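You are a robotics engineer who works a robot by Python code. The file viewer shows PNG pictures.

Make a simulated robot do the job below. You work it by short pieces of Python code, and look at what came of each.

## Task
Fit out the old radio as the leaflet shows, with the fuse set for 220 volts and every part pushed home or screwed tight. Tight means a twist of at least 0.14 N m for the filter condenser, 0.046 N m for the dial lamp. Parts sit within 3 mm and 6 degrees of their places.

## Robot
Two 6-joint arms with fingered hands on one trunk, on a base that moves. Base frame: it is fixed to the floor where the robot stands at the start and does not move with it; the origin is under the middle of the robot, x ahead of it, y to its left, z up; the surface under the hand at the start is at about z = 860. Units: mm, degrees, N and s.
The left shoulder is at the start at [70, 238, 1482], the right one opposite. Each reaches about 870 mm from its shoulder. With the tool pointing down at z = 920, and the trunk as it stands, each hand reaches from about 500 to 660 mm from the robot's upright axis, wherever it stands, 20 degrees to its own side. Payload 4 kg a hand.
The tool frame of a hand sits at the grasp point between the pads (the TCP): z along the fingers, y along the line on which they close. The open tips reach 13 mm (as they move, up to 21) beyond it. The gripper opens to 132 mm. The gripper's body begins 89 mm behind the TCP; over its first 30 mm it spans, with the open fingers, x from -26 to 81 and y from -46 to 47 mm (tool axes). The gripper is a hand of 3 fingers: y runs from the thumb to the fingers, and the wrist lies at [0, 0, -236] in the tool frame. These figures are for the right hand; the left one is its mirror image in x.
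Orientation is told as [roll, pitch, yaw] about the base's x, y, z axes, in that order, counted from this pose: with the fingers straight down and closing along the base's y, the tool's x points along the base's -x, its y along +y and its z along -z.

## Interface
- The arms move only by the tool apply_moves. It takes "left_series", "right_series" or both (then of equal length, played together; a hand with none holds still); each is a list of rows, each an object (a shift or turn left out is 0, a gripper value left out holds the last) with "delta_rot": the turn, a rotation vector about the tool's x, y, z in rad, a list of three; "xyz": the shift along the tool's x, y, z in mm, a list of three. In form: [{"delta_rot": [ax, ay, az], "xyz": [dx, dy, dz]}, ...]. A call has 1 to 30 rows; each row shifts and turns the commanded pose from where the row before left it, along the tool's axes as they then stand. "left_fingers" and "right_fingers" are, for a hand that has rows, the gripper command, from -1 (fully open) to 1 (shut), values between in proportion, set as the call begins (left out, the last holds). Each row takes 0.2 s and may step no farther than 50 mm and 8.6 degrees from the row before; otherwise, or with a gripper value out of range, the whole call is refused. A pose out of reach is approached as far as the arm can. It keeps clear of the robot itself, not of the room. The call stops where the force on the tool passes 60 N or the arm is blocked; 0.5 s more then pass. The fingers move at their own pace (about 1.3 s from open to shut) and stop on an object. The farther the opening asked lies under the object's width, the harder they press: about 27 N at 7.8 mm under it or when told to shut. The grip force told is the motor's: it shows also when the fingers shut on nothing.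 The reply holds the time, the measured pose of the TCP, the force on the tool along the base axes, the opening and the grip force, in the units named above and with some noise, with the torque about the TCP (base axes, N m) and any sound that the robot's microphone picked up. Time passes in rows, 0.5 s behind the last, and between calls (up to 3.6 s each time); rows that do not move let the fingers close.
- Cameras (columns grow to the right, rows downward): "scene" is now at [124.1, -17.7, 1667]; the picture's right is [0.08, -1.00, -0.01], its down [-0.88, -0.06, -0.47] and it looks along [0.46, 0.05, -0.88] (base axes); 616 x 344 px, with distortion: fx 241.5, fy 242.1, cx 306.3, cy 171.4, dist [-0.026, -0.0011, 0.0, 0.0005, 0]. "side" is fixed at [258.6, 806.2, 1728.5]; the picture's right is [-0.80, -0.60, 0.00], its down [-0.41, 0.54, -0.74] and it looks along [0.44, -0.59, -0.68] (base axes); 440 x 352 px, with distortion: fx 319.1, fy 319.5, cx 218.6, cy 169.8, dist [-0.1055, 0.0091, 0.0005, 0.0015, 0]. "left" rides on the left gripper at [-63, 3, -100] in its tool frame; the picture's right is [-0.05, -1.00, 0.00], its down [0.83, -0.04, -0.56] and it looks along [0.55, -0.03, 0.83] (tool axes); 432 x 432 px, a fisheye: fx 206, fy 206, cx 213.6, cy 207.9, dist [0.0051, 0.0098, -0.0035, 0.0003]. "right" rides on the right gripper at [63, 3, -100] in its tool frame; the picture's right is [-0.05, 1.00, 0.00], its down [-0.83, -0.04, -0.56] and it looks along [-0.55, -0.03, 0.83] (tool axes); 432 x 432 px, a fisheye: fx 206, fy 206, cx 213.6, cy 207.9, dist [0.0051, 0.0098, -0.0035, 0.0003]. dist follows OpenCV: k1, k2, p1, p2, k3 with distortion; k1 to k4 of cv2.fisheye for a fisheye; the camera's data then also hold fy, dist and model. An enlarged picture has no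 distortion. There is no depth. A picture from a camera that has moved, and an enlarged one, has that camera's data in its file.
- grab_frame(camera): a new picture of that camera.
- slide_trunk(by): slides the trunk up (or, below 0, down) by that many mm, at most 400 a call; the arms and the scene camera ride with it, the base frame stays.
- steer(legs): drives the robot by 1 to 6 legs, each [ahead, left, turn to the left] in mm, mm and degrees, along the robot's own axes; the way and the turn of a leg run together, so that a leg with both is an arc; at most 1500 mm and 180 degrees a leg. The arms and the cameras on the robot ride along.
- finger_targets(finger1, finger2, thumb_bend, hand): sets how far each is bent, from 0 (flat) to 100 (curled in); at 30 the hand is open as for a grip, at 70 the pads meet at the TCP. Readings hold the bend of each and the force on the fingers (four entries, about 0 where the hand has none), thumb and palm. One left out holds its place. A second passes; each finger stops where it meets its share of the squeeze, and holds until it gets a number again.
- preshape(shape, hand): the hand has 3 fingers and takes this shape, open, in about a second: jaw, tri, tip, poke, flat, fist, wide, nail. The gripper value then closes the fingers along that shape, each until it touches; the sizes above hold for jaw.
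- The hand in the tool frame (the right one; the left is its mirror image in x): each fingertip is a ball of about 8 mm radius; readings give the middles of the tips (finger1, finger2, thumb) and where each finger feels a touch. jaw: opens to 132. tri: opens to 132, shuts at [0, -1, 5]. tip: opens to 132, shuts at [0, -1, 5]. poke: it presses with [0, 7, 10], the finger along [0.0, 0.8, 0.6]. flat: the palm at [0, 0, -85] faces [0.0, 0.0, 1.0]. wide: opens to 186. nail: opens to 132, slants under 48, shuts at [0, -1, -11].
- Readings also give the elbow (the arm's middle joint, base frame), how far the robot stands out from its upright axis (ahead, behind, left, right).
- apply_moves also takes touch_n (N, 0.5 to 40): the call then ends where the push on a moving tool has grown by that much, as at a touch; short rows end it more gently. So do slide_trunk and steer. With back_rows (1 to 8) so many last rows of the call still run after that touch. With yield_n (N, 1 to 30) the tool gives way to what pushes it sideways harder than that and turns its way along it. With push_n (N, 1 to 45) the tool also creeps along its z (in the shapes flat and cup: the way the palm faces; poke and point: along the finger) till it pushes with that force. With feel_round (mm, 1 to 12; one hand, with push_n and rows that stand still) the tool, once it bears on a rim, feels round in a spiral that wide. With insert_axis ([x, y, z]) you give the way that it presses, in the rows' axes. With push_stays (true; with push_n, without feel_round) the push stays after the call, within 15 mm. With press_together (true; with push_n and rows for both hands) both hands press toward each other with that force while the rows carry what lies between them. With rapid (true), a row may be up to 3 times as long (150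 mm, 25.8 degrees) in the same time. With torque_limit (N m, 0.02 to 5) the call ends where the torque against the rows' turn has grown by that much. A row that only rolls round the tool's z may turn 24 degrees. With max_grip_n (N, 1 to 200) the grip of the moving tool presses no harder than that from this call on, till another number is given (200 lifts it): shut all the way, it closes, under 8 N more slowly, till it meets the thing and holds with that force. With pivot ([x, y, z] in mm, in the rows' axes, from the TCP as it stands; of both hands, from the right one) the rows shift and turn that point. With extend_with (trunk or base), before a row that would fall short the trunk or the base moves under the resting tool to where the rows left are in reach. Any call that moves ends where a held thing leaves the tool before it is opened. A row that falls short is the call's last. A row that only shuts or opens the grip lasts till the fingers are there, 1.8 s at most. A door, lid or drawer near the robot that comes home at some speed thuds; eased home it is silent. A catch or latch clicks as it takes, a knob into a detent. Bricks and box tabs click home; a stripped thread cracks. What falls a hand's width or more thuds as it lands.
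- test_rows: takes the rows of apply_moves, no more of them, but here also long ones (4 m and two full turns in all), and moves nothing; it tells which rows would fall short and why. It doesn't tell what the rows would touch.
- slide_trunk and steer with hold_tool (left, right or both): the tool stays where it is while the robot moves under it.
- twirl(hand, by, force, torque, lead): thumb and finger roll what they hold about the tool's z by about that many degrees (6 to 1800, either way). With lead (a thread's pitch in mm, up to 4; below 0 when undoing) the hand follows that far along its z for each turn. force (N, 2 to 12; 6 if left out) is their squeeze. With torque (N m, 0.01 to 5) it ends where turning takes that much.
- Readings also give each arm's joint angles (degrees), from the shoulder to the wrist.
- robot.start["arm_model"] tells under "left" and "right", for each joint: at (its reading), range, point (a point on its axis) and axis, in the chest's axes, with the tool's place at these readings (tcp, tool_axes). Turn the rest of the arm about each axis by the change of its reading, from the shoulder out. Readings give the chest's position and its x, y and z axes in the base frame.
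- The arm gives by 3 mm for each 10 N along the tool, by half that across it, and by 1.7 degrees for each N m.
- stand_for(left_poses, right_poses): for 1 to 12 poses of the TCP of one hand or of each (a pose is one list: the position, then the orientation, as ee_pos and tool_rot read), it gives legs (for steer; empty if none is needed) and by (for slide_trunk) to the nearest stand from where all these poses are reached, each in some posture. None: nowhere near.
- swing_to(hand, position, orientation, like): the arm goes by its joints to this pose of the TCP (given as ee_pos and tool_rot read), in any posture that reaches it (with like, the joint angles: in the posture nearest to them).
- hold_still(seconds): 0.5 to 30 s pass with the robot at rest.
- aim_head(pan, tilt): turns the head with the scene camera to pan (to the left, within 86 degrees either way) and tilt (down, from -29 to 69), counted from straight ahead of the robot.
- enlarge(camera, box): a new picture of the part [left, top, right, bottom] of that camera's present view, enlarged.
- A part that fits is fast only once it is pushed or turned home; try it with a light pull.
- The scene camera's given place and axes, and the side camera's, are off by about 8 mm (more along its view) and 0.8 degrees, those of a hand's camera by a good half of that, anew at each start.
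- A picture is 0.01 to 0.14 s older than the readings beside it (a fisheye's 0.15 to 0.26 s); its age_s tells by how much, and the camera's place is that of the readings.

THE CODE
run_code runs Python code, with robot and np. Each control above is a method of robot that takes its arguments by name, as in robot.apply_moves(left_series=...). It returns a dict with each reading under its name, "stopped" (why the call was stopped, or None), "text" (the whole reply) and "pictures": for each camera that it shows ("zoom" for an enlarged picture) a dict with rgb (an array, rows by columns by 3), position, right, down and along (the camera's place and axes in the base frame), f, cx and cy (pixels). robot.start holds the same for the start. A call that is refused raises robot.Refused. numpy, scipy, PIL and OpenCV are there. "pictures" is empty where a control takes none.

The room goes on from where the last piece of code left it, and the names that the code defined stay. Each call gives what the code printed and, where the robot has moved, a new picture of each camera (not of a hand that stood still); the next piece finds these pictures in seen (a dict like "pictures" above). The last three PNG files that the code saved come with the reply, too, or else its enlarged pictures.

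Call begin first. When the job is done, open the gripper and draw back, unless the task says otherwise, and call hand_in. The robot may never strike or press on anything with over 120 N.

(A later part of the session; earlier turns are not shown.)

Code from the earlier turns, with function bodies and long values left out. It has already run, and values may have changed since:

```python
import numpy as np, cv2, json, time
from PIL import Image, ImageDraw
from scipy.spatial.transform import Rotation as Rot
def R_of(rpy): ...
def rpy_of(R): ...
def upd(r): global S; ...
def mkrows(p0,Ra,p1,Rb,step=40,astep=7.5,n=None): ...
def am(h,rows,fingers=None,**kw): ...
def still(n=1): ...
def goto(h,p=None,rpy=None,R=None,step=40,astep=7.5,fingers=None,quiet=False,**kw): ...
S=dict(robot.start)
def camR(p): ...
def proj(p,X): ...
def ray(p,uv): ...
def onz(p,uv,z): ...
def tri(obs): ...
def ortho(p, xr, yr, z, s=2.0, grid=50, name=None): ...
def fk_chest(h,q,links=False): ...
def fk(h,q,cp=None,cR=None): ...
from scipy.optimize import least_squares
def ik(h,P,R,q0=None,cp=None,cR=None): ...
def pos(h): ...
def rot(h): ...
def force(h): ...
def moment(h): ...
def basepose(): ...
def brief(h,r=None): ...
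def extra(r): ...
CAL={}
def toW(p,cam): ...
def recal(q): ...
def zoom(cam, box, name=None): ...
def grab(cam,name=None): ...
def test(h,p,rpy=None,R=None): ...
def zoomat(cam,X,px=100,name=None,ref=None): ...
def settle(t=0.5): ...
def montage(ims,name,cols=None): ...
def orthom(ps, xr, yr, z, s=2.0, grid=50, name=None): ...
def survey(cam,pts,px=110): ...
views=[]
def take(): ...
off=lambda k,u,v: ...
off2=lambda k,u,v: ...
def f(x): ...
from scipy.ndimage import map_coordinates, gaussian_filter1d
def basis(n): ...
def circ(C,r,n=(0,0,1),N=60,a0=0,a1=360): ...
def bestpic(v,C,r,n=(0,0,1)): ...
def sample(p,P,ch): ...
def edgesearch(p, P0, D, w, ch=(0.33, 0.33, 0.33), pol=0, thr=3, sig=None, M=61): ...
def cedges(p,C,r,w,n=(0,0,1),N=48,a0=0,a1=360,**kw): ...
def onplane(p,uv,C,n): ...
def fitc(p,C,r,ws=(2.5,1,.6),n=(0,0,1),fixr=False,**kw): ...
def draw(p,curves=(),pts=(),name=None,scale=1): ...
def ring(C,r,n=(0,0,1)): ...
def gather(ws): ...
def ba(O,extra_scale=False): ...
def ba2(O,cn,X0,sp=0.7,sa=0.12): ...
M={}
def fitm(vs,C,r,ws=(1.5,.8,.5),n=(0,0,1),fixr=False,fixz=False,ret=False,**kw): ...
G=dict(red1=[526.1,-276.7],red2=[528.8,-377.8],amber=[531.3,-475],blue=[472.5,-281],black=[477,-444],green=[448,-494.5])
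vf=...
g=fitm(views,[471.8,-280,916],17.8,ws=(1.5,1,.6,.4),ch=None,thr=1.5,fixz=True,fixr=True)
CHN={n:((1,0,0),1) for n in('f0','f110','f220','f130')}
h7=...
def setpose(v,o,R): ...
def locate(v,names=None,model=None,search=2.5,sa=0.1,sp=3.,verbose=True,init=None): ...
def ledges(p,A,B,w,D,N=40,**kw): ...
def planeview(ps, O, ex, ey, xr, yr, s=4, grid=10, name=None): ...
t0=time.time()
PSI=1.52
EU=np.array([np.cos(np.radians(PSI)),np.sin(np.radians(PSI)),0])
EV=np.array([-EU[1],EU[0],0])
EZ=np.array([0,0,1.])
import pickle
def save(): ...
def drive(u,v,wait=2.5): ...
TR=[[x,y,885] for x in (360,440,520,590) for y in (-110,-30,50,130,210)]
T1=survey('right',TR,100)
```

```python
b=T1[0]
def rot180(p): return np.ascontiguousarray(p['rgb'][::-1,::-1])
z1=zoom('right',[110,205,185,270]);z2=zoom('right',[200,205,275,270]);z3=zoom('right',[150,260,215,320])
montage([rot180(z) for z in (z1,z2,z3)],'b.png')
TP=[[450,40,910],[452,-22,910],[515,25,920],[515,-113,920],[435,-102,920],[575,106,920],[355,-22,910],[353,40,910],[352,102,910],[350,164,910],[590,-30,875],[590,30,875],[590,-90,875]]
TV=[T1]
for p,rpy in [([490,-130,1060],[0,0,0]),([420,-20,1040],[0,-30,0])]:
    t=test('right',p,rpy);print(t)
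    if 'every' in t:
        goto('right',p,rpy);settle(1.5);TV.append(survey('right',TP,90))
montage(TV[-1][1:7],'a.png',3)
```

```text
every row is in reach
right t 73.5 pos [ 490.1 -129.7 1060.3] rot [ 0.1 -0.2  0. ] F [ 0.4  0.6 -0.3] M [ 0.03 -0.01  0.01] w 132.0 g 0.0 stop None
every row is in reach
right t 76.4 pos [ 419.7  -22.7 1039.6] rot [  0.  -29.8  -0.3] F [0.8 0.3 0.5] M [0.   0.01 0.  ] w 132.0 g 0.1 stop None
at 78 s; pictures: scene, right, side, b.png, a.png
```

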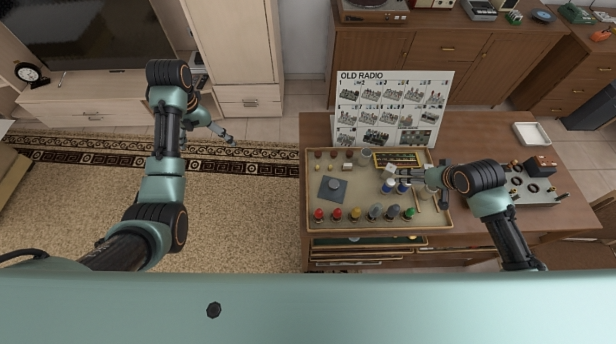

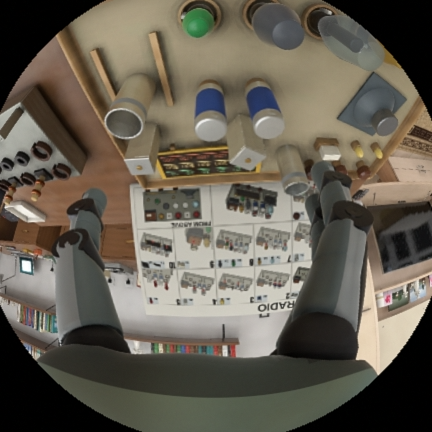

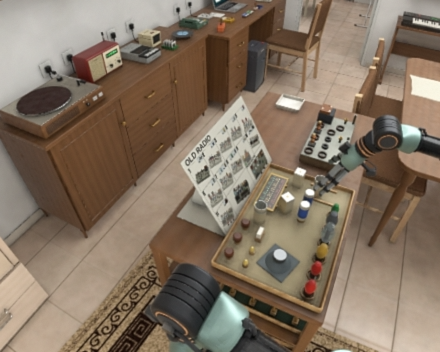

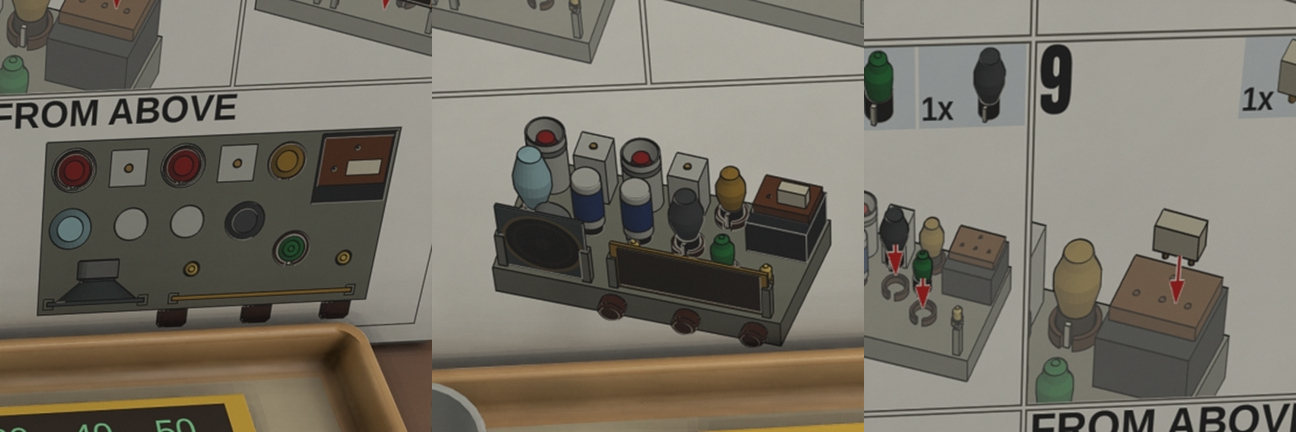

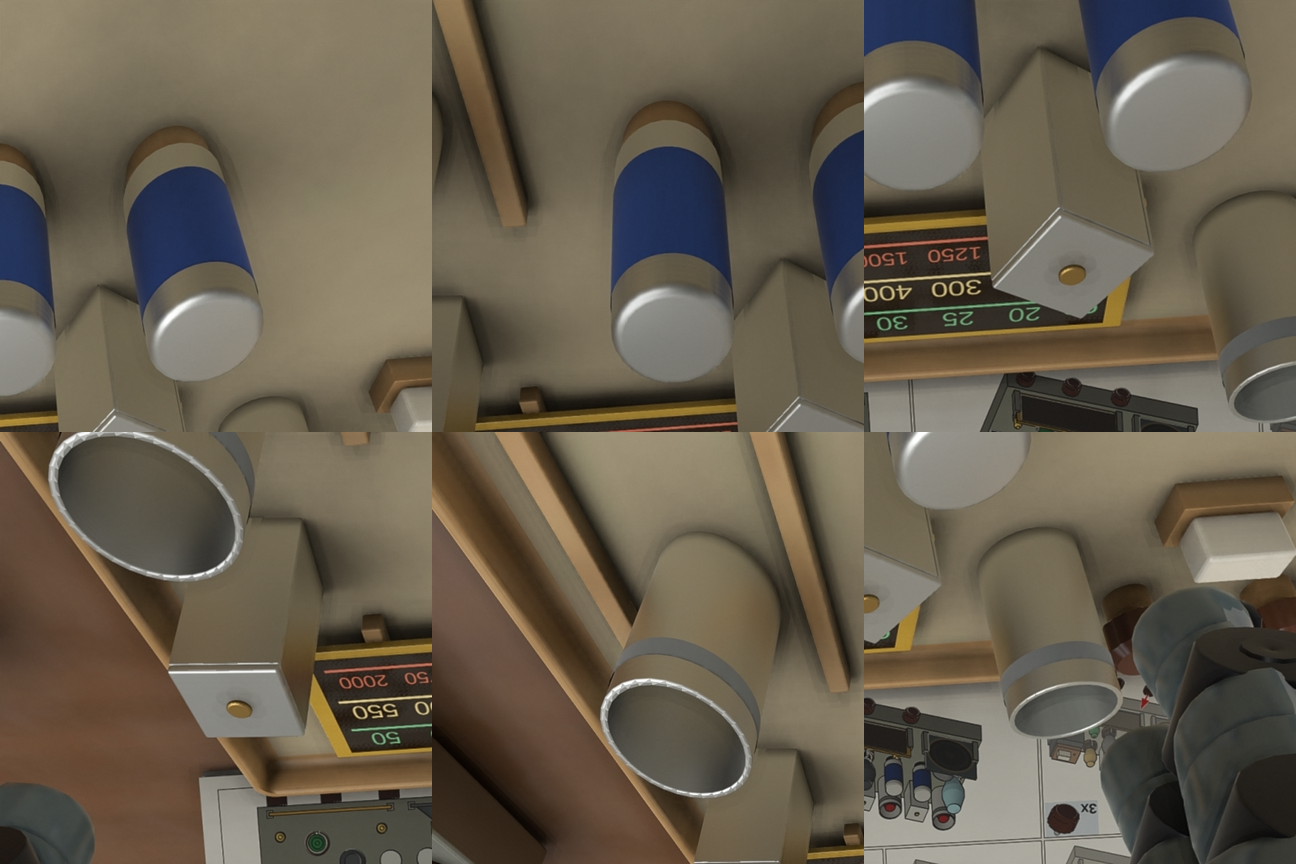

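```python
def o2uv(p,xy,z): return proj(p,[xy[0],xy[1],z])[0]
v0,v2=TV[0],TV[2]
for n,(xy,k,uv) in dict(can1=([534.7,25.5],3,(1072-864,274)),can2=([535.3,-153.5],4,(238,709-432)),sh2=([434.3,-144],5,(676-432,737-432)),sh1=([619,133.5],6,(1065-864,709-432)),c1=([453.7,45],1,(204,333)),c2=([455.6,-31],2,(672-432,331))).items():
    print(n,tri([(v0[0],o2uv(v0[0],xy,868)),(v2[k],uv)]))
orthom(TV[1],[300,650],[-180,120],868,s=3,grid=20,name='a.png');
```

```text
can1 (array([513.67,  25.45, 934.99]), array([0.34, 0.34]))
can2 (array([ 514.14, -113.28,  935.27]), array([0.02, 0.02]))
sh2 (array([ 436.1 , -104.37,  937.64]), array([0.21, 0.21]))
sh1 (array([576.21, 107.49, 939.53]), array([0.43, 0.43]))
c1 (array([450.59,  40.1 , 942.95]), array([0.46, 0.46]))
c2 (array([452.16, -17.19, 943.26]), array([0.11, 0.11]))
at 78 s; pictures: a.png
```

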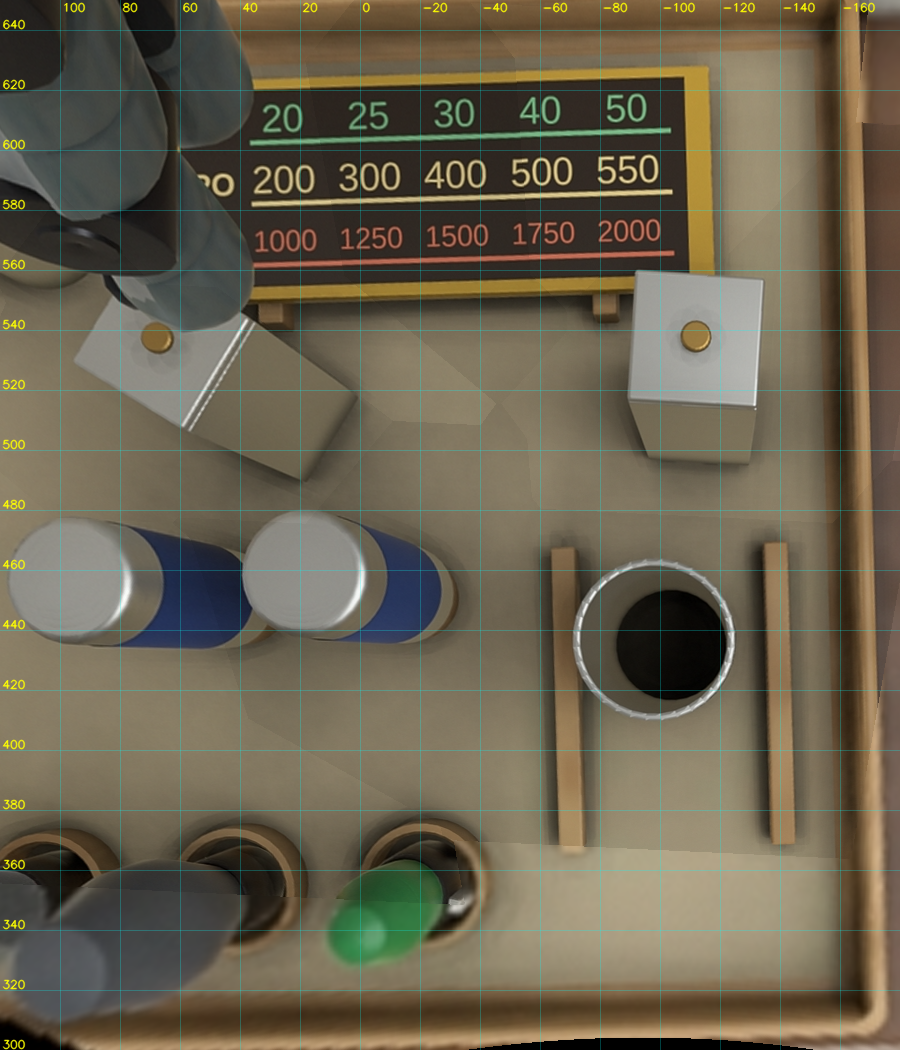

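```python
print(test('right',[470,-30,1050],[0,0,-90]))
goto('right',[470,-30,1050],[0,0,-90])
ims=[];own=[]
def fing(h='right'): print(S[h+'_shape'],'w',S[h+'_width'],'bend',S[h+'_bend'],'tips',S[h+'_fingertips'],'ff',S[h+'_finger forces'],'g',S[h+'_gripper_force'])
sd=grab('side')
for sh,g in [('jaw',0.4),('tri',0.4),('tip',0.4),('nail',0.4)]:
    upd(robot.preshape(shape=sh,hand='right'))
    r=am('right',still(4),g);fing()
    ims.append(zoomat('side',pos('right')+[0,0,50],70,ref=sd));own.append(grab('right'))
montage(ims,'a.png',4);montage(own,'b.png',4)
```

```text
every row is in reach
right t 80.9 pos [ 469.9  -27.8 1050.9] rot [ -0.2  -0.1 -89.7] F [ 0.8  0.3 -0.8] M [-0.01  0.01  0.01] w 132.0 g 0.1 stop None
jaw w 40.6 bend [58.0, 58.0, 58.0] tips [[11.9, 26.9, 5.1], [-12.1, 27.5, 5.7], [-0.5, -28.9, 4.0]] ff [0.0, 0.0, 0.0, 0.1, 0.1, 0.0] g 0.1
tri w 39.1 bend [58.0, 58.0, 58.0] tips [[11.5, 27.0, 5.5], [-13.3, 26.7, 4.8], [-0.1, -28.1, 3.9]] ff [0.0, 0.1, 0.0, 0.0, 0.1, 0.0] g 0.0
tip w 38.4 bend [58.0, 58.0, 58.0] tips [[12.0, 27.4, 4.0], [-12.2, 27.3, 5.0], [0.0, -29.1, 3.6]] ff [0.0, 0.0, 0.0, 0.1, 0.1, 0.1] g 0.0
nail w 39.8 bend [62.0, 62.0, 45.0] tips [[11.9, 28.7, -10.8], [-11.0, 27.5, -11.0], [-0.7, -29.0, -12.1]] ff [0.0, 0.0, 0.0, 0.0, 0.0, 0.0] g 0.0
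at 96 s; pictures: scene, right, side, a.png, b.png
```

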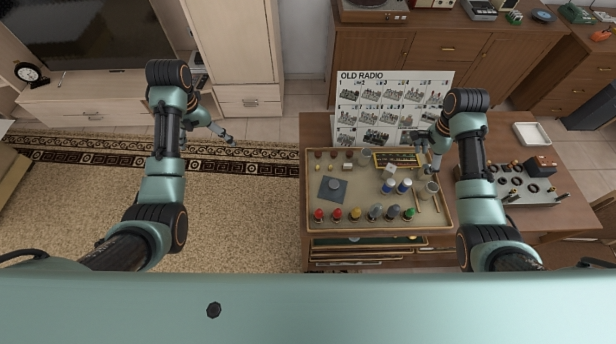

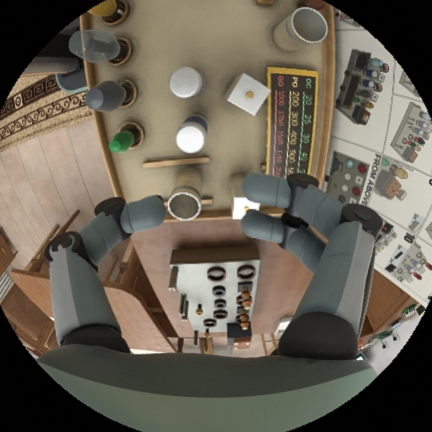

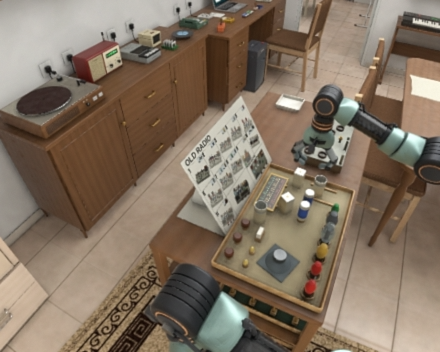

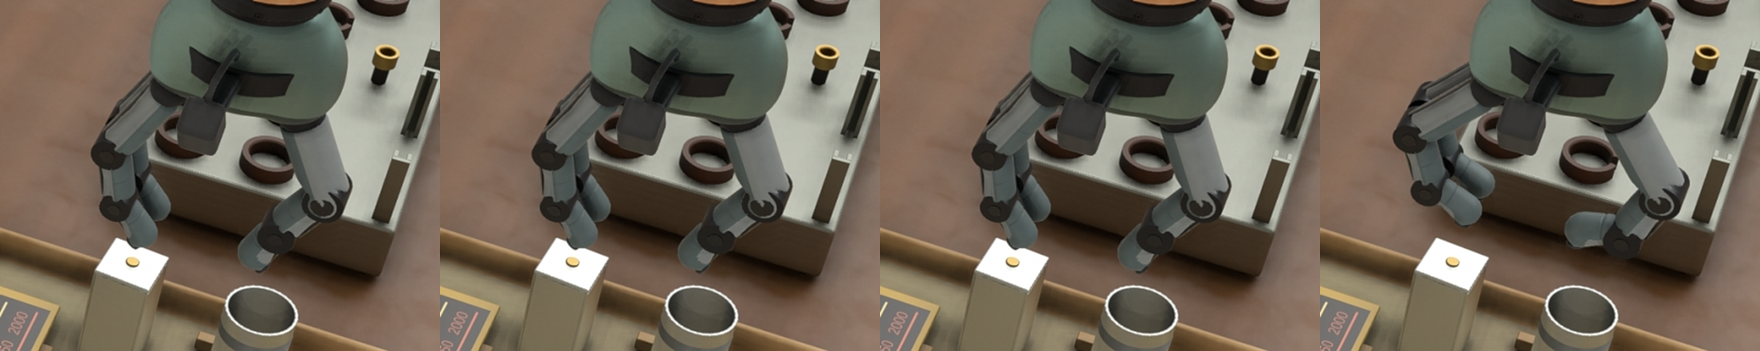

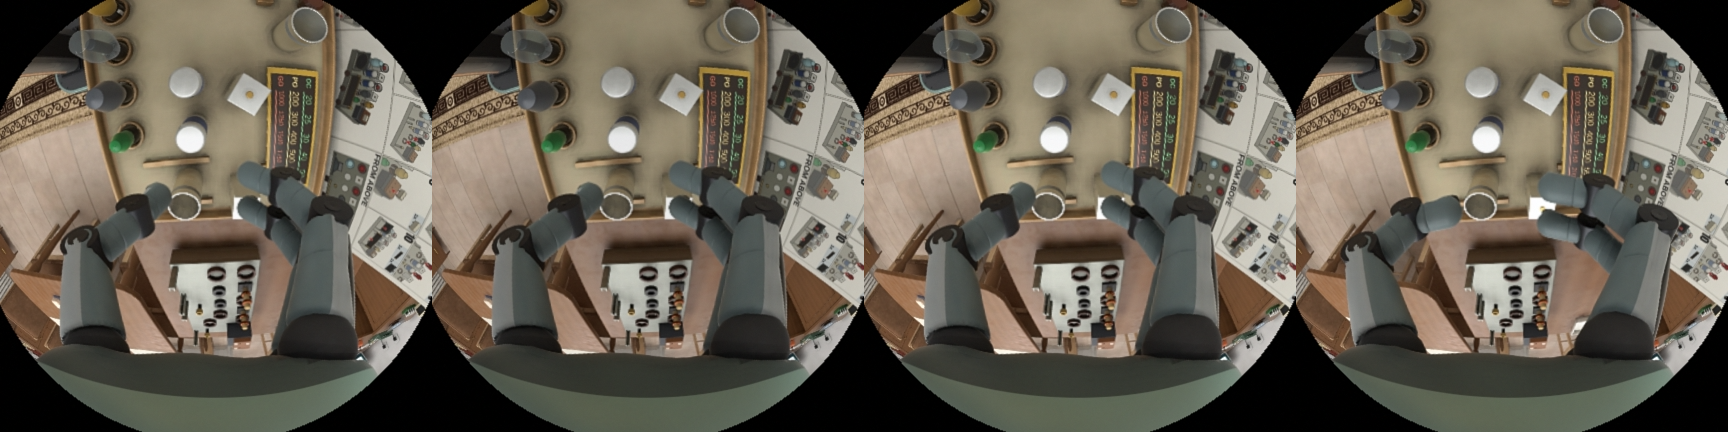

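```python
def toolview(ps,x=0,yr=(-90,90),zr=(-70,30),s=3,grid=10,h='right',name=None):
    R=rot(h);return planeview(ps,pos(h)+R[:,0]*x,R[:,1],-R[:,2],yr,(-zr[1],-zr[0]),s,grid,name)
ims=[]
for sh in ('jaw','tri','tip','nail'):
    upd(robot.preshape(shape=sh,hand='right'))
    for g in (0.2,0.55,0.85,0.97):
        r=am('right',still(3),g,max_grip_n=10);fing()
        if g in(0.55,0.85): ims.append(toolview(grab('right'),6))
montage(ims,'a.png',2)
```

```text
jaw w 52.1 bend [55.0, 55.0, 54.0] tips [[12.0, 34.2, 4.6], [-12.0, 34.0, 4.8], [0.3, -35.1, 4.2]] ff [0.1, 0.0, 0.1, 0.1, 0.1, 0.0] g 0.0
jaw w 32.1 bend [61.0, 61.0, 60.0] tips [[12.8, 23.5, 4.9], [-12.4, 22.7, 4.6], [0.1, -24.1, 4.1]] ff [0.1, 0.0, 0.0, 0.0, 0.0, 0.0] g 0.1
jaw w 8.4 bend [67.0, 67.0, 67.0] tips [[11.5, 13.0, 5.9], [-12.4, 13.0, 6.5], [1.0, -13.5, 3.5]] ff [0.0, 0.0, 0.1, 0.0, 0.0, 0.0] g 0.0
jaw w 0.1 bend [72.0, 72.0, 70.0] tips [[11.8, 3.9, 4.3], [-11.8, 4.1, 4.5], [0.2, -3.3, 3.2]] ff [0.0, 0.1, 0.0, 0.1, 0.1, 0.1] g 9.9
tri w 52.0 bend [54.0, 54.0, 54.0] tips [[12.6, 34.5, 4.9], [-12.6, 34.2, 4.9], [0.1, -35.6, 4.2]] ff [0.1, 0.0, 0.0, 0.0, 0.1, 0.0] g 0.0
tri w 28.8 bend [61.0, 61.0, 61.0] tips [[12.4, 22.2, 4.5], [-11.7, 22.5, 5.0], [-0.1, -23.0, 3.9]] ff [0.0, 0.1, 0.0, 0.0, 0.1, 0.1] g 0.1
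tri w 8.6 bend [67.0, 67.0, 67.0] tips [[11.7, 12.7, 6.2], [-11.7, 13.2, 5.9], [-0.4, -13.4, 3.6]] ff [0.0, 0.0, 0.0, 0.0, 0.0, 0.0] g 0.1
tri w 0.1 bend [72.0, 72.0, 70.0] tips [[12.4, 2.7, 3.7], [-11.9, 2.9, 3.8], [0.3, -3.9, 2.4]] ff [0.1, 0.0, 0.0, 0.1, 0.1, 0.1] g 10.2
tip w 52.0 bend [54.0, 54.0, 54.0] tips [[12.2, 33.6, 5.7], [-12.4, 34.2, 4.9], [0.1, -35.0, 4.4]] ff [0.0, 0.0, 0.1, 0.0, 0.0, 0.0] g 0.1
tip w 30.3 bend [62.0, 62.0, 61.0] tips [[11.6, 22.5, 5.0], [-12.4, 22.4, 5.3], [0.7, -22.9, 4.3]] ff [0.0, 0.0, 0.1, 0.0, 0.1, 0.1] g 0.1
tip w 11.6 bend [67.0, 67.0, 67.0] tips [[12.1, 12.8, 6.0], [-11.6, 12.7, 5.2], [-0.2, -13.0, 3.5]] ff [0.0, 0.0, 0.1, 0.0, 0.0, 0.0] g 0.0
tip w 0.0 bend [72.0, 72.0, 70.0] tips [[11.6, 3.4, 3.3], [-11.9, 3.7, 3.3], [0.6, -3.4, 2.4]] ff [0.0, 0.0, 0.1, 0.0, 0.1, 0.0] g 9.8
nail w 52.8 bend [57.0, 57.0, 42.0] tips [[12.9, 34.0, -8.1], [-12.4, 33.6, -7.6], [0.2, -36.3, -7.9]] ff [0.0, 0.0, 0.0, 0.0, 0.0, 0.1] g 0.0
nail w 29.9 bend [66.0, 66.0, 50.0] tips [[12.3, 22.5, -10.6], [-11.8, 23.0, -10.8], [-0.3, -24.3, -11.8]] ff [0.0, 0.1, 0.0, 0.1, 0.1, 0.0] g 0.0
nail w 9.7 bend [72.0, 72.0, 57.0] tips [[11.6, 12.3, -11.2], [-12.6, 13.8, -10.5], [0.6, -13.9, -11.7]] ff [0.1, 0.0, 0.0, 0.0, 0.0, 0.0] g 0.1
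nail w 0.0 bend [77.0, 77.0, 88.0] tips [[12.3, 2.6, -12.0], [-11.8, 3.1, -11.5], [0.3, -5.4, -13.3]] ff [0.0, 0.0, 0.0, 0.0, 0.0, 0.0] g 9.9
at 129 s; pictures: scene, right, side, a.png
```

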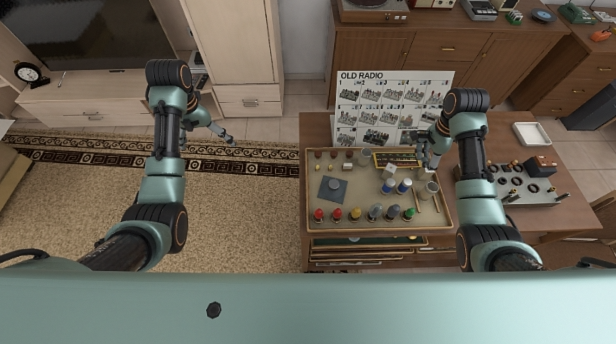

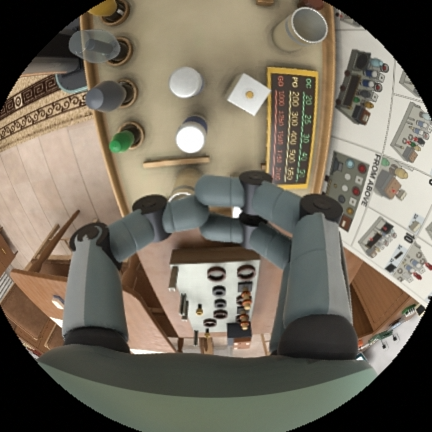

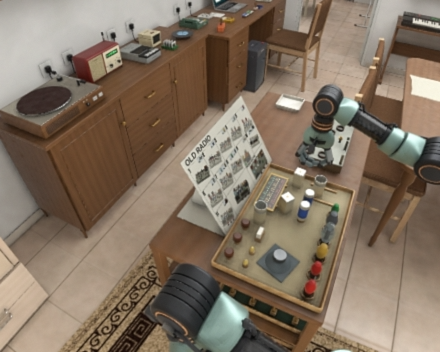

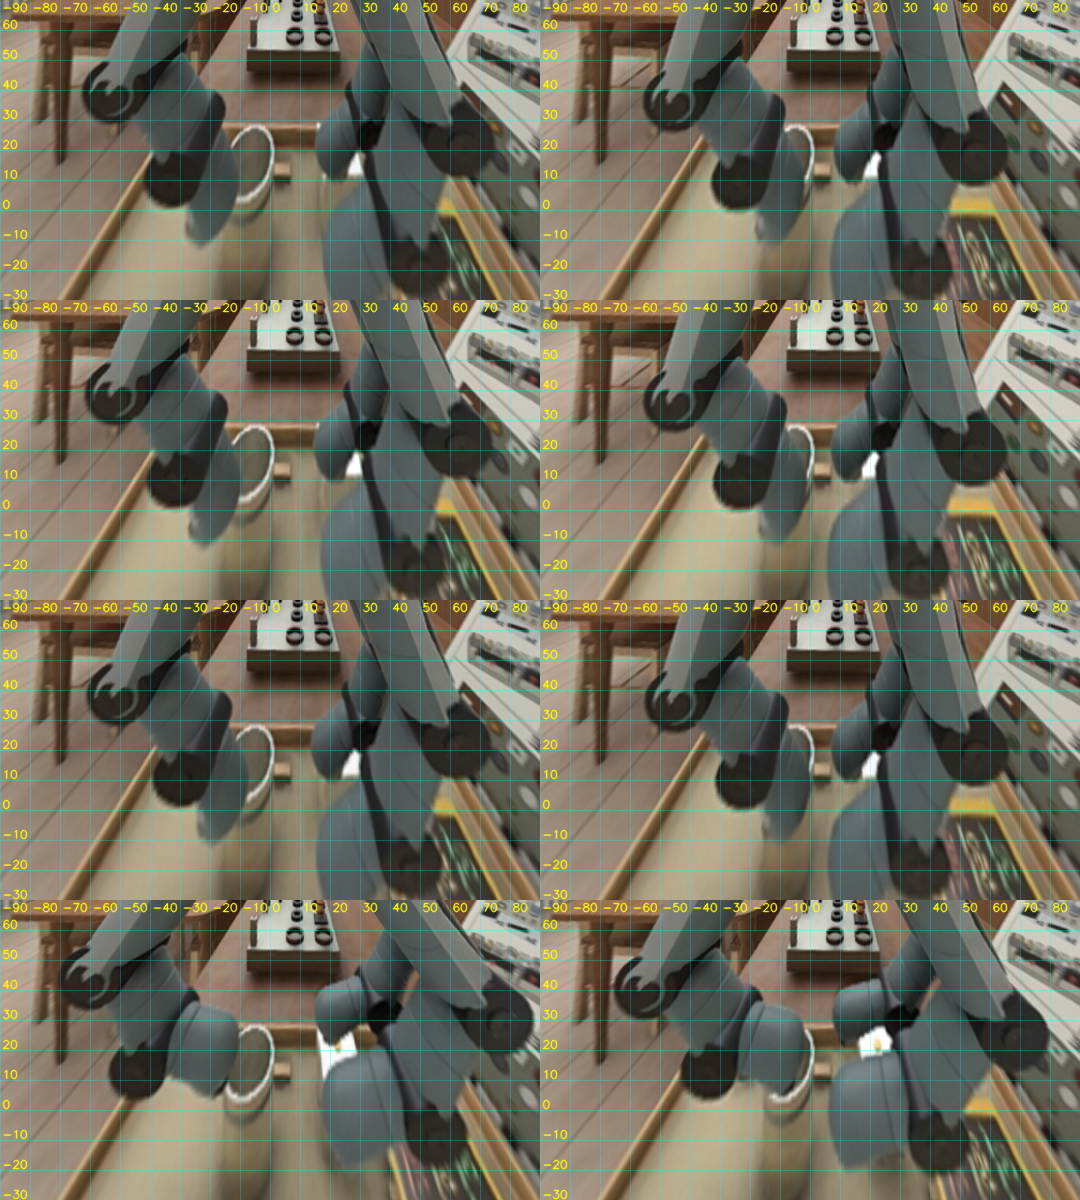

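```python
h8=r'''
def gw(w): return float(np.clip(1-w/66.,-1,1))
def f_circle(o,A,Rb,h,r,side='near',N=30,span=70):
    # circle at height h along body z; side near/far/all as seen from o
    n=Rb[:,2];C=A+n*h;e=o-C;e=e-n*(e@n);e/=np.linalg.norm(e)+1e-9;g=np.cross(n,e)
    a=np.radians({'near':np.linspace(-span,span,N),'far':180+np.linspace(-span,span,N),'all':np.linspace(0,360,N,endpoint=False)}[side])[:,None]
    return C+r*(np.cos(a)*e+np.sin(a)*g), -np.sin(a)*e+np.cos(a)*g
def f_sil(o,A,Rb,h0,r0,h1,r1,N=14):
    n=Rb[:,2];t=np.linspace(0,1,N);h=h0+(h1-h0)*t;r=r0+(r1-r0)*t;k=(r1-r0)/(h1-h0)
    v=o-A;oz=v@n;e=v-n*oz;D=np.linalg.norm(e);e=e/D;g=np.cross(n,e)
    c=np.clip((r+k*(oz-h))/D,-1,1);s=np.sqrt(1-c*c);P=[];T=[]
    for sg in(1,-1):
        er=c[:,None]*e+sg*s[:,None]*g;P.append(A+h[:,None]*n+r[:,None]*er);T.append(n+k*er)
    return np.vstack(P),np.vstack(T)
def f_line(A,Rb,a,b,N=14,m=.08):
    a=A+Rb@np.array(a,float);b=A+Rb@np.array(b,float);t=np.linspace(m,1-m,N)[:,None]
    return a+(b-a)*t,np.tile((b-a)/np.linalg.norm(b-a),(N,1))
def cat(L): return np.vstack([l[0] for l in L]),np.vstack([l[1] for l in L])
def fingercaps(h='right'):
    R=rot(h);p=pos(h);caps=[]
    for i,t in enumerate(S[h+'_fingertips']):
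        t=np.array(t);sg=1 if i<2 else -1
        pts=[t,t+[0,sg*13,-17],t+[0,sg*32,-47],np.array([t[0],sg*35,-95])] if S[h+'_shape']!='nail' else [t,t+[0,sg*22,-3],t+[0,sg*42,-30],np.array([t[0],sg*35,-95])]
        for a,b in zip(pts[:-1],pts[1:]):
            for s in np.linspace(0,1,6): caps.append(p+R@(a+(b-a)*s))
    return np.array(caps)
def occl(o,P,caps,r=11):
    d=P-o;L=np.linalg.norm(d,axis=1);d=d/L[:,None];c=caps-o;t=d@c.T
    dist=np.sqrt(np.maximum((c*c).sum(1)[None]-t*t,0))
    return ((dist<r)&(t<L[:,None]+r)).any(1)
def efit(ps,fn,x0,sig,ws=(3,1.5,.8,.5),caps=None,thr=1.2,name=None,verbose=True,ch=None):
    """fn(x,o)->(P,T) world edge points; sig prior sigma per parameter (0 = fixed)"""
    x0=np.array(x0,float);sig=np.array(sig,float);fr=sig>0;x=x0.copy()
    for w in ws:
        E=[]
        for p in ps:
            o=p['position'];P,T=fn(x,o);v=P-o;Dn=np.cross(v,T);Dn/=np.linalg.norm(Dn,axis=1)[:,None]+1e-12
            front=v@p['along']>5
            uv,ok,b=edgesearch(p,P,Dn,w,ch=ch,thr=thr,M=41)
            ok&=front
            if caps is not None: ok&=~occl(o,P,caps)
            if ok.sum()<2: continue
            d=ray(p,uv[ok]);nn=np.cross(d,T[ok]);nn/=np.linalg.norm(nn,axis=1)[:,None]
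            E.append((p,ok,nn,uv[ok]))
        if not E: print('efit: no edges');return x
        def res(x): return np.concatenate([((fn(x,p['position'])[0][ok]-p['position'])*nn).sum(1) for p,ok,nn,uv in E])
        c=max(.1,w/5)
        def f(y):
            xx=x0.copy();xx[fr]=y;e=res(xx)/c
            return np.r_[np.sign(e)*np.sqrt(np.log1p(e*e)),(y-x0[fr])/sig[fr]]
        s=least_squares(f,x[fr],max_nfev=30);x[fr]=s.x
    e=res(x)
    try: sd=np.sqrt(np.diag(np.linalg.inv(s.jac.T@s.jac)))
    except Exception: sd=np.zeros(fr.sum())
    if verbose: print('efit',x.round(2),'sd',sd.round(2),'n',len(e),'inl',round(float((abs(e)<.2).mean()),2))
    if name:
        ims=[]
        for p,ok,nn,uv in E[:6]:
            im=p['rgb'].copy()
            for q in proj(p,fn(x,p['position'])[0]):
                if np.all(abs(q)<3000): cv2.circle(im,(int(q[0]*16),int(q[1]*16)),16,(0,255,0),-1,cv2.LINE_AA,4)
            ims.append(im)
        montage(ims,name,min(3,len(ims)))
    return x
def RB(a,b,c=0): return Rot.from_euler('zxy',[c,a,b],degrees=True).as_matrix()
def pics(vs,X,r=15):
    out=[]
    for v in vs:
        b=None
        for p in v:
            if 'model' in p or (np.array(X)-p['position'])@p['along']<5: continue
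            u,w=proj(p,X)[0];h,wd=p['rgb'].shape[:2];sc=max(abs(u/wd-.5),abs(w/h-.5))
            if sc<.5 and(b is None or sc<b[0]): b=(sc,p)
        if b: out.append(b[1])
    return out
'''
open('/workdir/h8.py','w').write(h8);exec(h8)
upd(robot.preshape(shape='tip',hand='right'));am('right',still(3),gw(50),max_grip_n=20);settle(1)
TV.append(survey('right',TP,90))
def cond_f(x,o):
    A=x[:3];Rb=RB(x[3],x[4]);r,b1,b2,L=x[5:9]
    return cat([f_sil(o,A,Rb,-b1-1,r,-b2+1,r),f_circle(o,A,Rb,-b1,r),f_circle(o,A,Rb,-b2,r),f_circle(o,A,Rb,-L,r-.1),f_circle(o,A,Rb,-1.2,r-1,'far')])
for c in ([452.2,-17.2],[450.6,40.1]):
    ps=pics(TV[1:3],c+[915])
    x=efit(ps,cond_f,c+[944,0,0,15.8,14,50,60],[3,3,3,0,0,1,5,5,5],ws=(4,2,1,.6),name='a.png' if c[1]<0 else 'b.png')
```

```text
efit [451.68 -17.63 945.64   0.     0.    16.48  10.06  53.38  53.58] sd [0.03 0.02 0.07 0.02 0.11 0.13 0.13] n 291 inl 0.63
efit [449.86  40.01 947.08   0.     0.    16.15  11.46  54.79  54.99] sd [0.03 0.03 0.06 0.02 0.09 0.1  0.1 ] n 295 inl 0.6
at 133 s; pictures: scene, right, side, a.png, b.png
```

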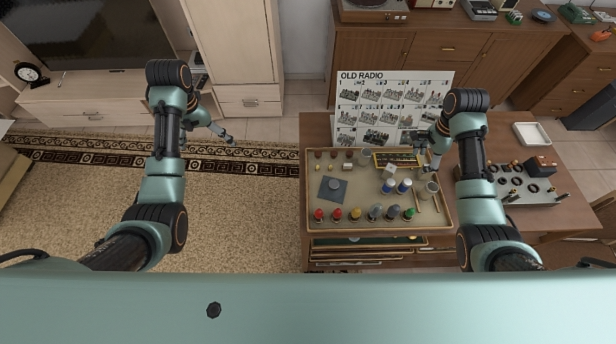

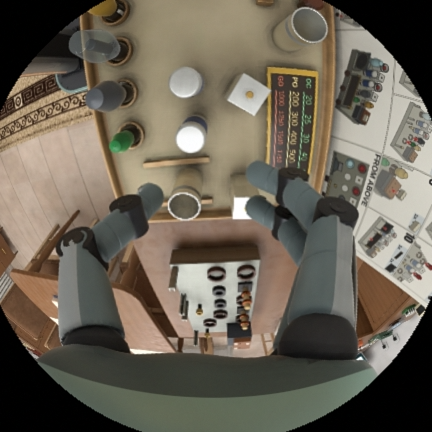

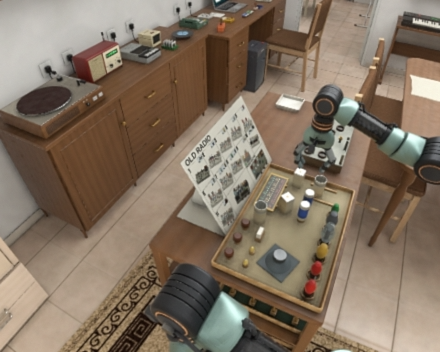

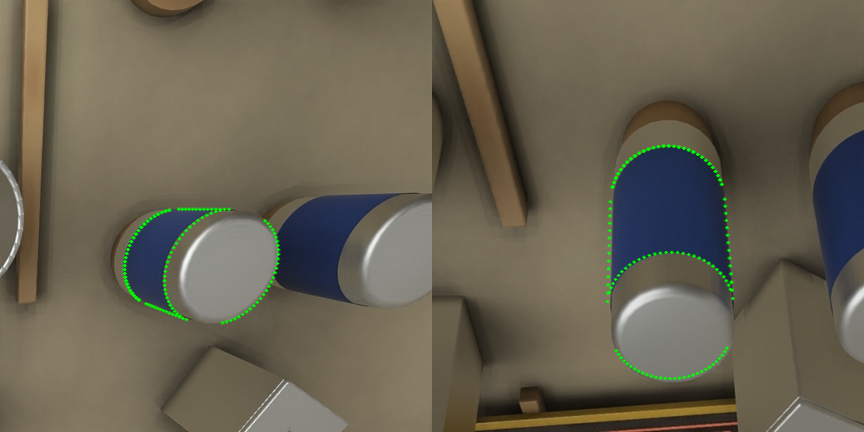

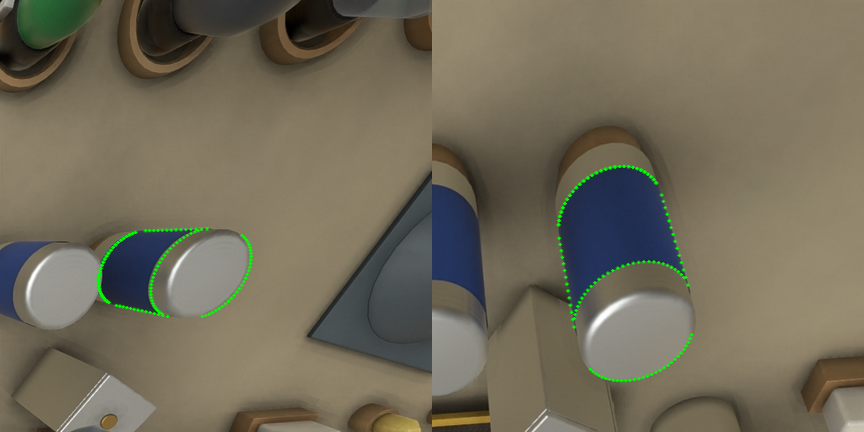

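```python
h9=r'''
def efit(ps,fn,x0,sig,ws=(3,1.5,.8,.5),caps=None,thr=1.2,name=None,verbose=True,ch=None,po=0,xi=None):
    """fn(x,o)->(P,T) world edge points; sig prior sigma per parameter (0 = fixed); po per-view offset sigma"""
    x0=np.array(x0,float);sig=np.array(sig,float);fr=sig>0;x=x0.copy() if xi is None else np.array(xi,float);nf=fr.sum()
    keys=[];G=[]
    for p in ps:
        k=tuple(np.round(p['position0'],0))
        if k not in keys: keys.append(k)
        G.append(keys.index(k))
    off=np.zeros((len(keys),3))
    def shifted(p,g):
        q=dict(p);q['position']=p['position']+off[g];return q
    for w in ws:
        E=[]
        for p0,g in zip(ps,G):
            p=shifted(p0,g);o=p['position'];P,T=fn(x,o);v=P-o;Dn=np.cross(v,T);Dn/=np.linalg.norm(Dn,axis=1)[:,None]+1e-12
            uv,ok,b=edgesearch(p,P,Dn,w,ch=ch,thr=thr,M=41)
            ok&=v@p['along']>5
            if caps is not None: ok&=~occl(o,P,caps)
            if ok.sum()<2: continue
            d=ray(p,uv[ok]);nn=np.cross(d,T[ok]);nn/=np.linalg.norm(nn,axis=1)[:,None]
            E.append((p0,g,ok,nn))
        if not E: print('efit: no edges');return x
        def res(x,off):
            out=[]
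            for p,g,ok,nn in E:
                o=p['position']+off[g];out.append(((fn(x,o)[0][ok]-o)*nn).sum(1))
            return np.concatenate(out)
        c=max(.1,w/4)
        def f(y):
            xx=x0.copy();xx[fr]=y[:nf];of=y[nf:].reshape(-1,3) if po else off
            e=res(xx,of)/c
            return np.r_[np.sign(e)*np.sqrt(np.log1p(e*e)),(y[:nf]-x0[fr])/sig[fr],y[nf:]/(po or 1)]
        s=least_squares(f,np.r_[x[fr],off.ravel() if po else []],max_nfev=30);x[fr]=s.x[:nf]
        if po: off=s.x[nf:].reshape(-1,3)
    e=res(x,off)
    sd=np.sqrt(np.diag(np.linalg.pinv(s.jac.T@s.jac)))[:nf]
    if verbose: print('efit',x.round(2),'sd',sd.round(2),'n',len(e),'inl',round(float((abs(e)<.2).mean()),2),('off',off.round(1).tolist()) if po else '')
    if name:
        ims=[]
        for p0,g,ok,nn in E[:6]:
            p=shifted(p0,g);im=p['rgb'].copy()
            for q in proj(p,fn(x,p['position'])[0]):
                if np.all(abs(q)<3000): cv2.circle(im,(int(q[0]*16),int(q[1]*16)),12,(0,255,0),-1,cv2.LINE_AA,4)
            ims.append(im)
        montage(ims,name,min(3,len(ims)))
    return x
'''
open('/workdir/h9.py','w').write(h9);exec(h9)
for c in ([451.7,-17.6],[449.9,40.0]):
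    ps=pics(TV[1:4],c+[915])
    x=efit(ps,cond_f,c+[945,0,0,15.8,11,53,63],[3,3,3,0,0,1,5,5,5],ws=(2.5,2,1,.6),name='a.png' if c[1]<0 else 'b.png',po=.8)
```

```text
efit [451.58 -18.34 946.96   0.     0.    16.04  11.97  55.33  67.68] sd [0.5  0.46 0.97 0.07 0.11 0.27 0.32] n 443 inl 0.87 ('off', [[0.4, 0.6, -1.4], [0.4, -1.1, -0.9], [-0.7, 0.6, 2.2]])
efit [449.52  39.29 946.35   0.     0.    15.93  11.62  54.81  67.24] sd [0.49 0.56 0.97 0.07 0.1  0.26 0.32] n 420 inl 0.76 ('off', [[-0.1, 0.9, -1.1], [0.6, -0.4, -2.0], [-0.5, -0.4, 3.0]])
at 133 s; pictures: a.png, b.png
```

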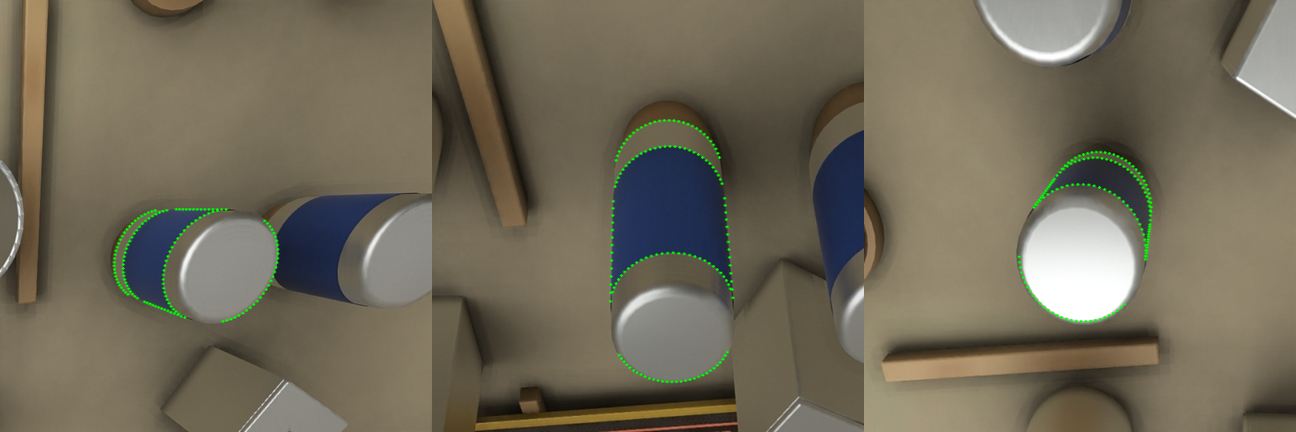

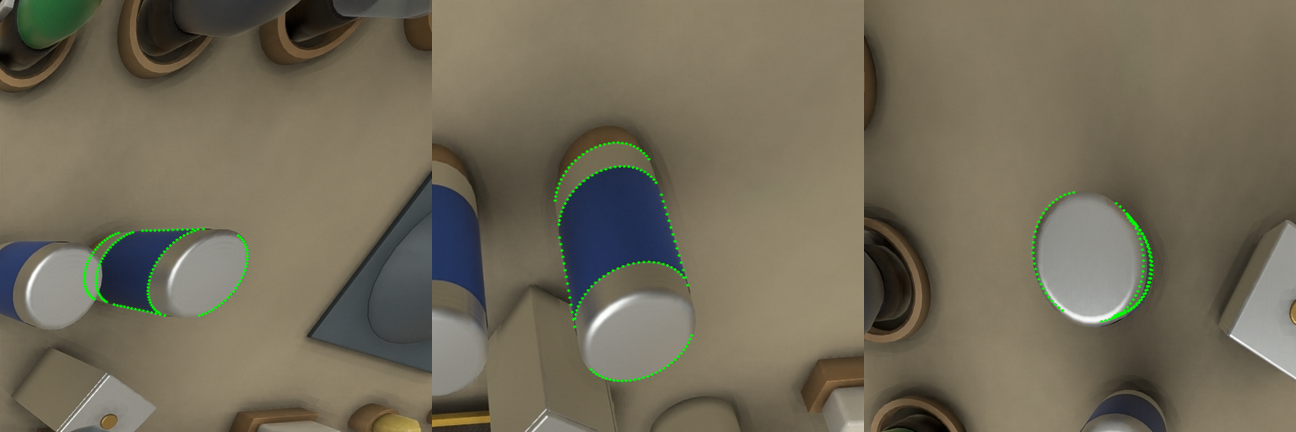

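```python
h10=r'''
def fine(h,p,R=None,rpy=None,tol=.3,atol=.2,n=4,quiet=False,**kw):
    R=(rot(h) if rpy is None else R_of(rpy)) if R is None else R
    p=np.array(p,float)
    if np.linalg.norm(p-pos(h))>3 or Rot.from_matrix(R.T@rot(h)).magnitude()>.02:
        r=goto(h,p,R=R,quiet=True,**kw)
        if r['stopped'] or 'out of reach' in r['text']: brief(h);extra(r);return False
        settle(.8)
    for i in range(n):
        if np.linalg.norm(p-pos(h))<tol and np.degrees(Rot.from_matrix(R.T@rot(h)).magnitude())<atol: break
        r=am(h,mkrows(pos(h),rot(h),p,R)+still(2))
        if r['stopped']: brief(h);extra(r);return False
    if not quiet: brief(h)
    return True
def grip(w,force=None,h='right',n=3):
    kw={} if force is None else dict(max_grip_n=force)
    r=am(h,still(n),1.0 if w is None else gw(w),**kw);return r
def fing(h='right'): print(S[h+'_shape'],'w',S[h+'_width'],'bend',S[h+'_bend'],'tips',S[h+'_fingertips'],'ff',S[h+'_finger forces'],'g',S[h+'_gripper_force'])
def intool(X,h='right'): return rot(h).T@(np.array(X)-pos(h))
'''
open('/workdir/h10.py','w').write(h10);exec(h10)
print(test('right',[450.5,-18,975],[0,0,-90]))
goto('right',[450.5,-18,1000],[0,0,-90])
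fine('right',[450.5,-18,965],rpy=[0,0,-90])
v=survey('right',[[451.5,-18,920]],110)
CD=[16,11.9,55.2,67.5]
x=efit(v[1:],cond_f,[451.5,-18,946.5,0,0]+CD,[3,3,3,0,0,0,0,0,0],ws=(2.5,1.5,.8,.5),name='a.png',caps=fingercaps())
```

```text
every row is in reach
right t 134.6 pos [449.9 -20.  999.1] rot [  0.3   0.  -90. ] F [-0.  -0.1 -0.4] M [0.   0.   0.02] w 49.6 g 0.1 stop None
right t 138.8 pos [451.  -17.9 965.3] rot [  0.1  -0.1 -90. ] F [ 0.   0.2 -0.4] M [-0.01 -0.03 -0.02] w 49.7 g 0.0 stop None
efit [451.83 -18.19 944.98   0.     0.    16.    11.9   55.2   67.5 ] sd [0.02 0.04 0.12] n 148 inl 0.87
at 139 s; pictures: scene, right, side, a.png
```

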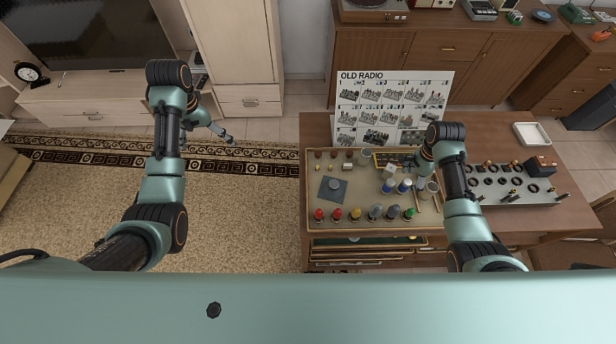

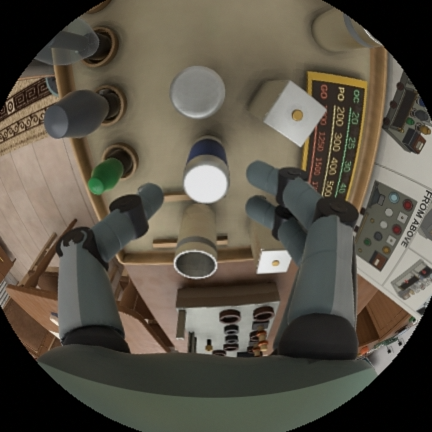

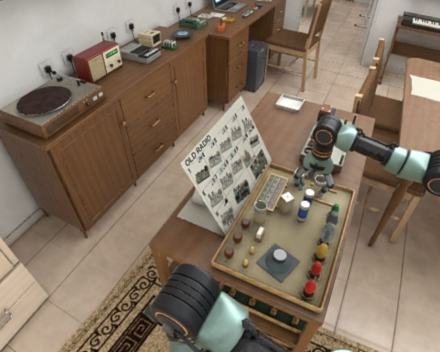

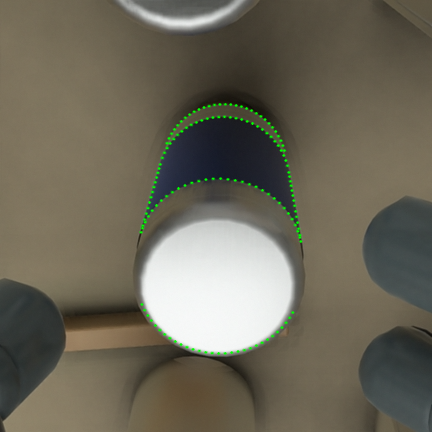

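```python
fine('right',[450.8,-18.2,940],rpy=[0,0,-90],touch_n=5)
r=grip(None,15,n=6);brief('right');fing();extra(r)
r=am('right',[{'xyz':[0,0,-4]}]*5+still(2));brief('right');fing();extra(r)
v=survey('right',[pos('right')-[0,0,25]],130)
x=efit(v[1:],cond_f,list(pos('right')+[1,0,5])+[0,0]+CD,[3,3,3,3,3,0,0,0,0],ws=(2.5,1.5,.8,.5),name='a.png',caps=fingercaps())
print(intool(x[:3]),rot('right').T@RB(x[3],x[4])[:,2])
```

```text
right t 143.8 pos [451.6 -18.4 939.8] rot [  0.   -0.1 -90. ] F [-0.6  0.1  0.4] M [-0.   -0.01  0.  ] w 49.7 g 0.1 stop None
right t 146.4 pos [451.6 -18.4 939.5] rot [  0.   -0.1 -90. ] F [ 0.1 -0.6 -0.4] M [ 0.01 -0.01  0.02] w 23.9 g 15.2 stop None
tip w 23.9 bend [63.0, 62.0, 63.0] tips [[11.9, 18.7, 5.4], [-12.6, 20.4, 5.4], [0.2, -19.5, 4.4]] ff [6.8, 7.0, 0.0, 0.0, 13.6, 0.0] g 15.2
   | left_mean force: [0.16, -0.19, 0.07] / right_mean force: [0.09, 0.07, 0.2] / right_touch: [[7.2, 15.6, 4.6], [-9.1, 16.3, 4.1], [-1.0, -13.2, 4.2]]
right t 147.9 pos [451.1 -17.6 961.7] rot [  0.   -0.1 -90. ] F [ 0.4 -0.5 -0.8] M [-0.04 -0.01  0.  ] w 23.9 g 14.9 stop None
tip w 23.9 bend [63.0, 62.0, 63.0] tips [[11.9, 18.7, 5.4], [-12.6, 20.4, 5.4], [0.2, -19.5, 4.4]] ff [6.8, 7.0, 0.1, 0.0, 13.5, 0.0] g 14.9
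   | left_mean force: [0.2, 0.45, 0.02] / right_mean force: [-0.24, -0.05, -0.76] / right_touch: [[8.5, 15.3, 5.2], [-9.0, 16.4, 5.1], [-1.2, -12.6, 4.0]]
efit [453.58 -18.86 964.67   0.3    1.15  16.    11.9   55.2   67.5 ] sd [0.07 0.1  0.15 0.07 0.08] n 105 inl 0.96 
[-1.26  2.49 -2.97] [-0.01  0.02 -1.  ]
at 148 s; pictures: scene, right, side, a.png
```

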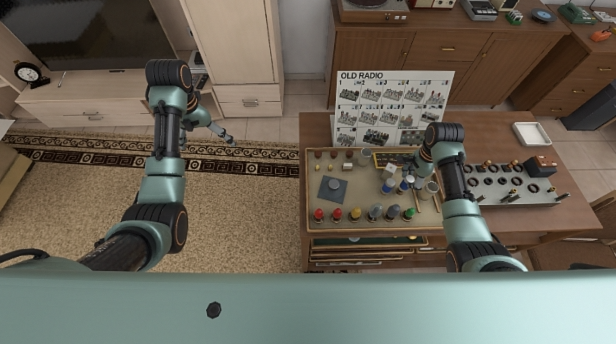

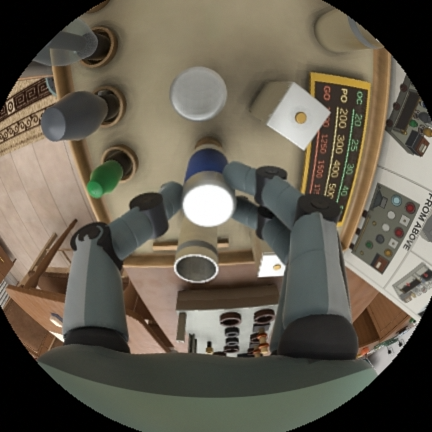

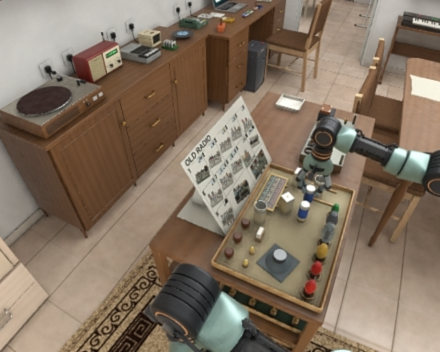

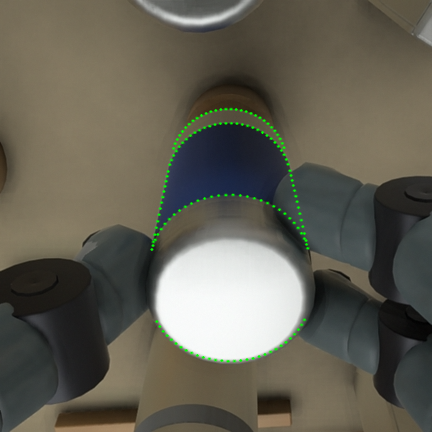

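```python
goto('right',[452,-18,1010],quiet=True)
goto('right',[490,-40,1055],[0,0,-90])
settle(1)
a=zoomat('side',pos('right')-[0,0,45],60);b=zoomat('scene',pos('right')-[0,0,45],80)
montage([a,b],'a.png')
```

```text
right t 150.3 pos [ 487.6  -39.2 1052.6] rot [  0.    0.4 -90.1] F [ 0.1  0.5 -0.4] M [-0.    0.04  0.01] w 24.0 g 14.9 stop None
   | right_touch: [[7.6, 15.6, 5.2], [-9.2, 15.4, 5.2], [-1.0, -12.8, 4.2]]
at 151 s; pictures: scene, right, side, a.png
```

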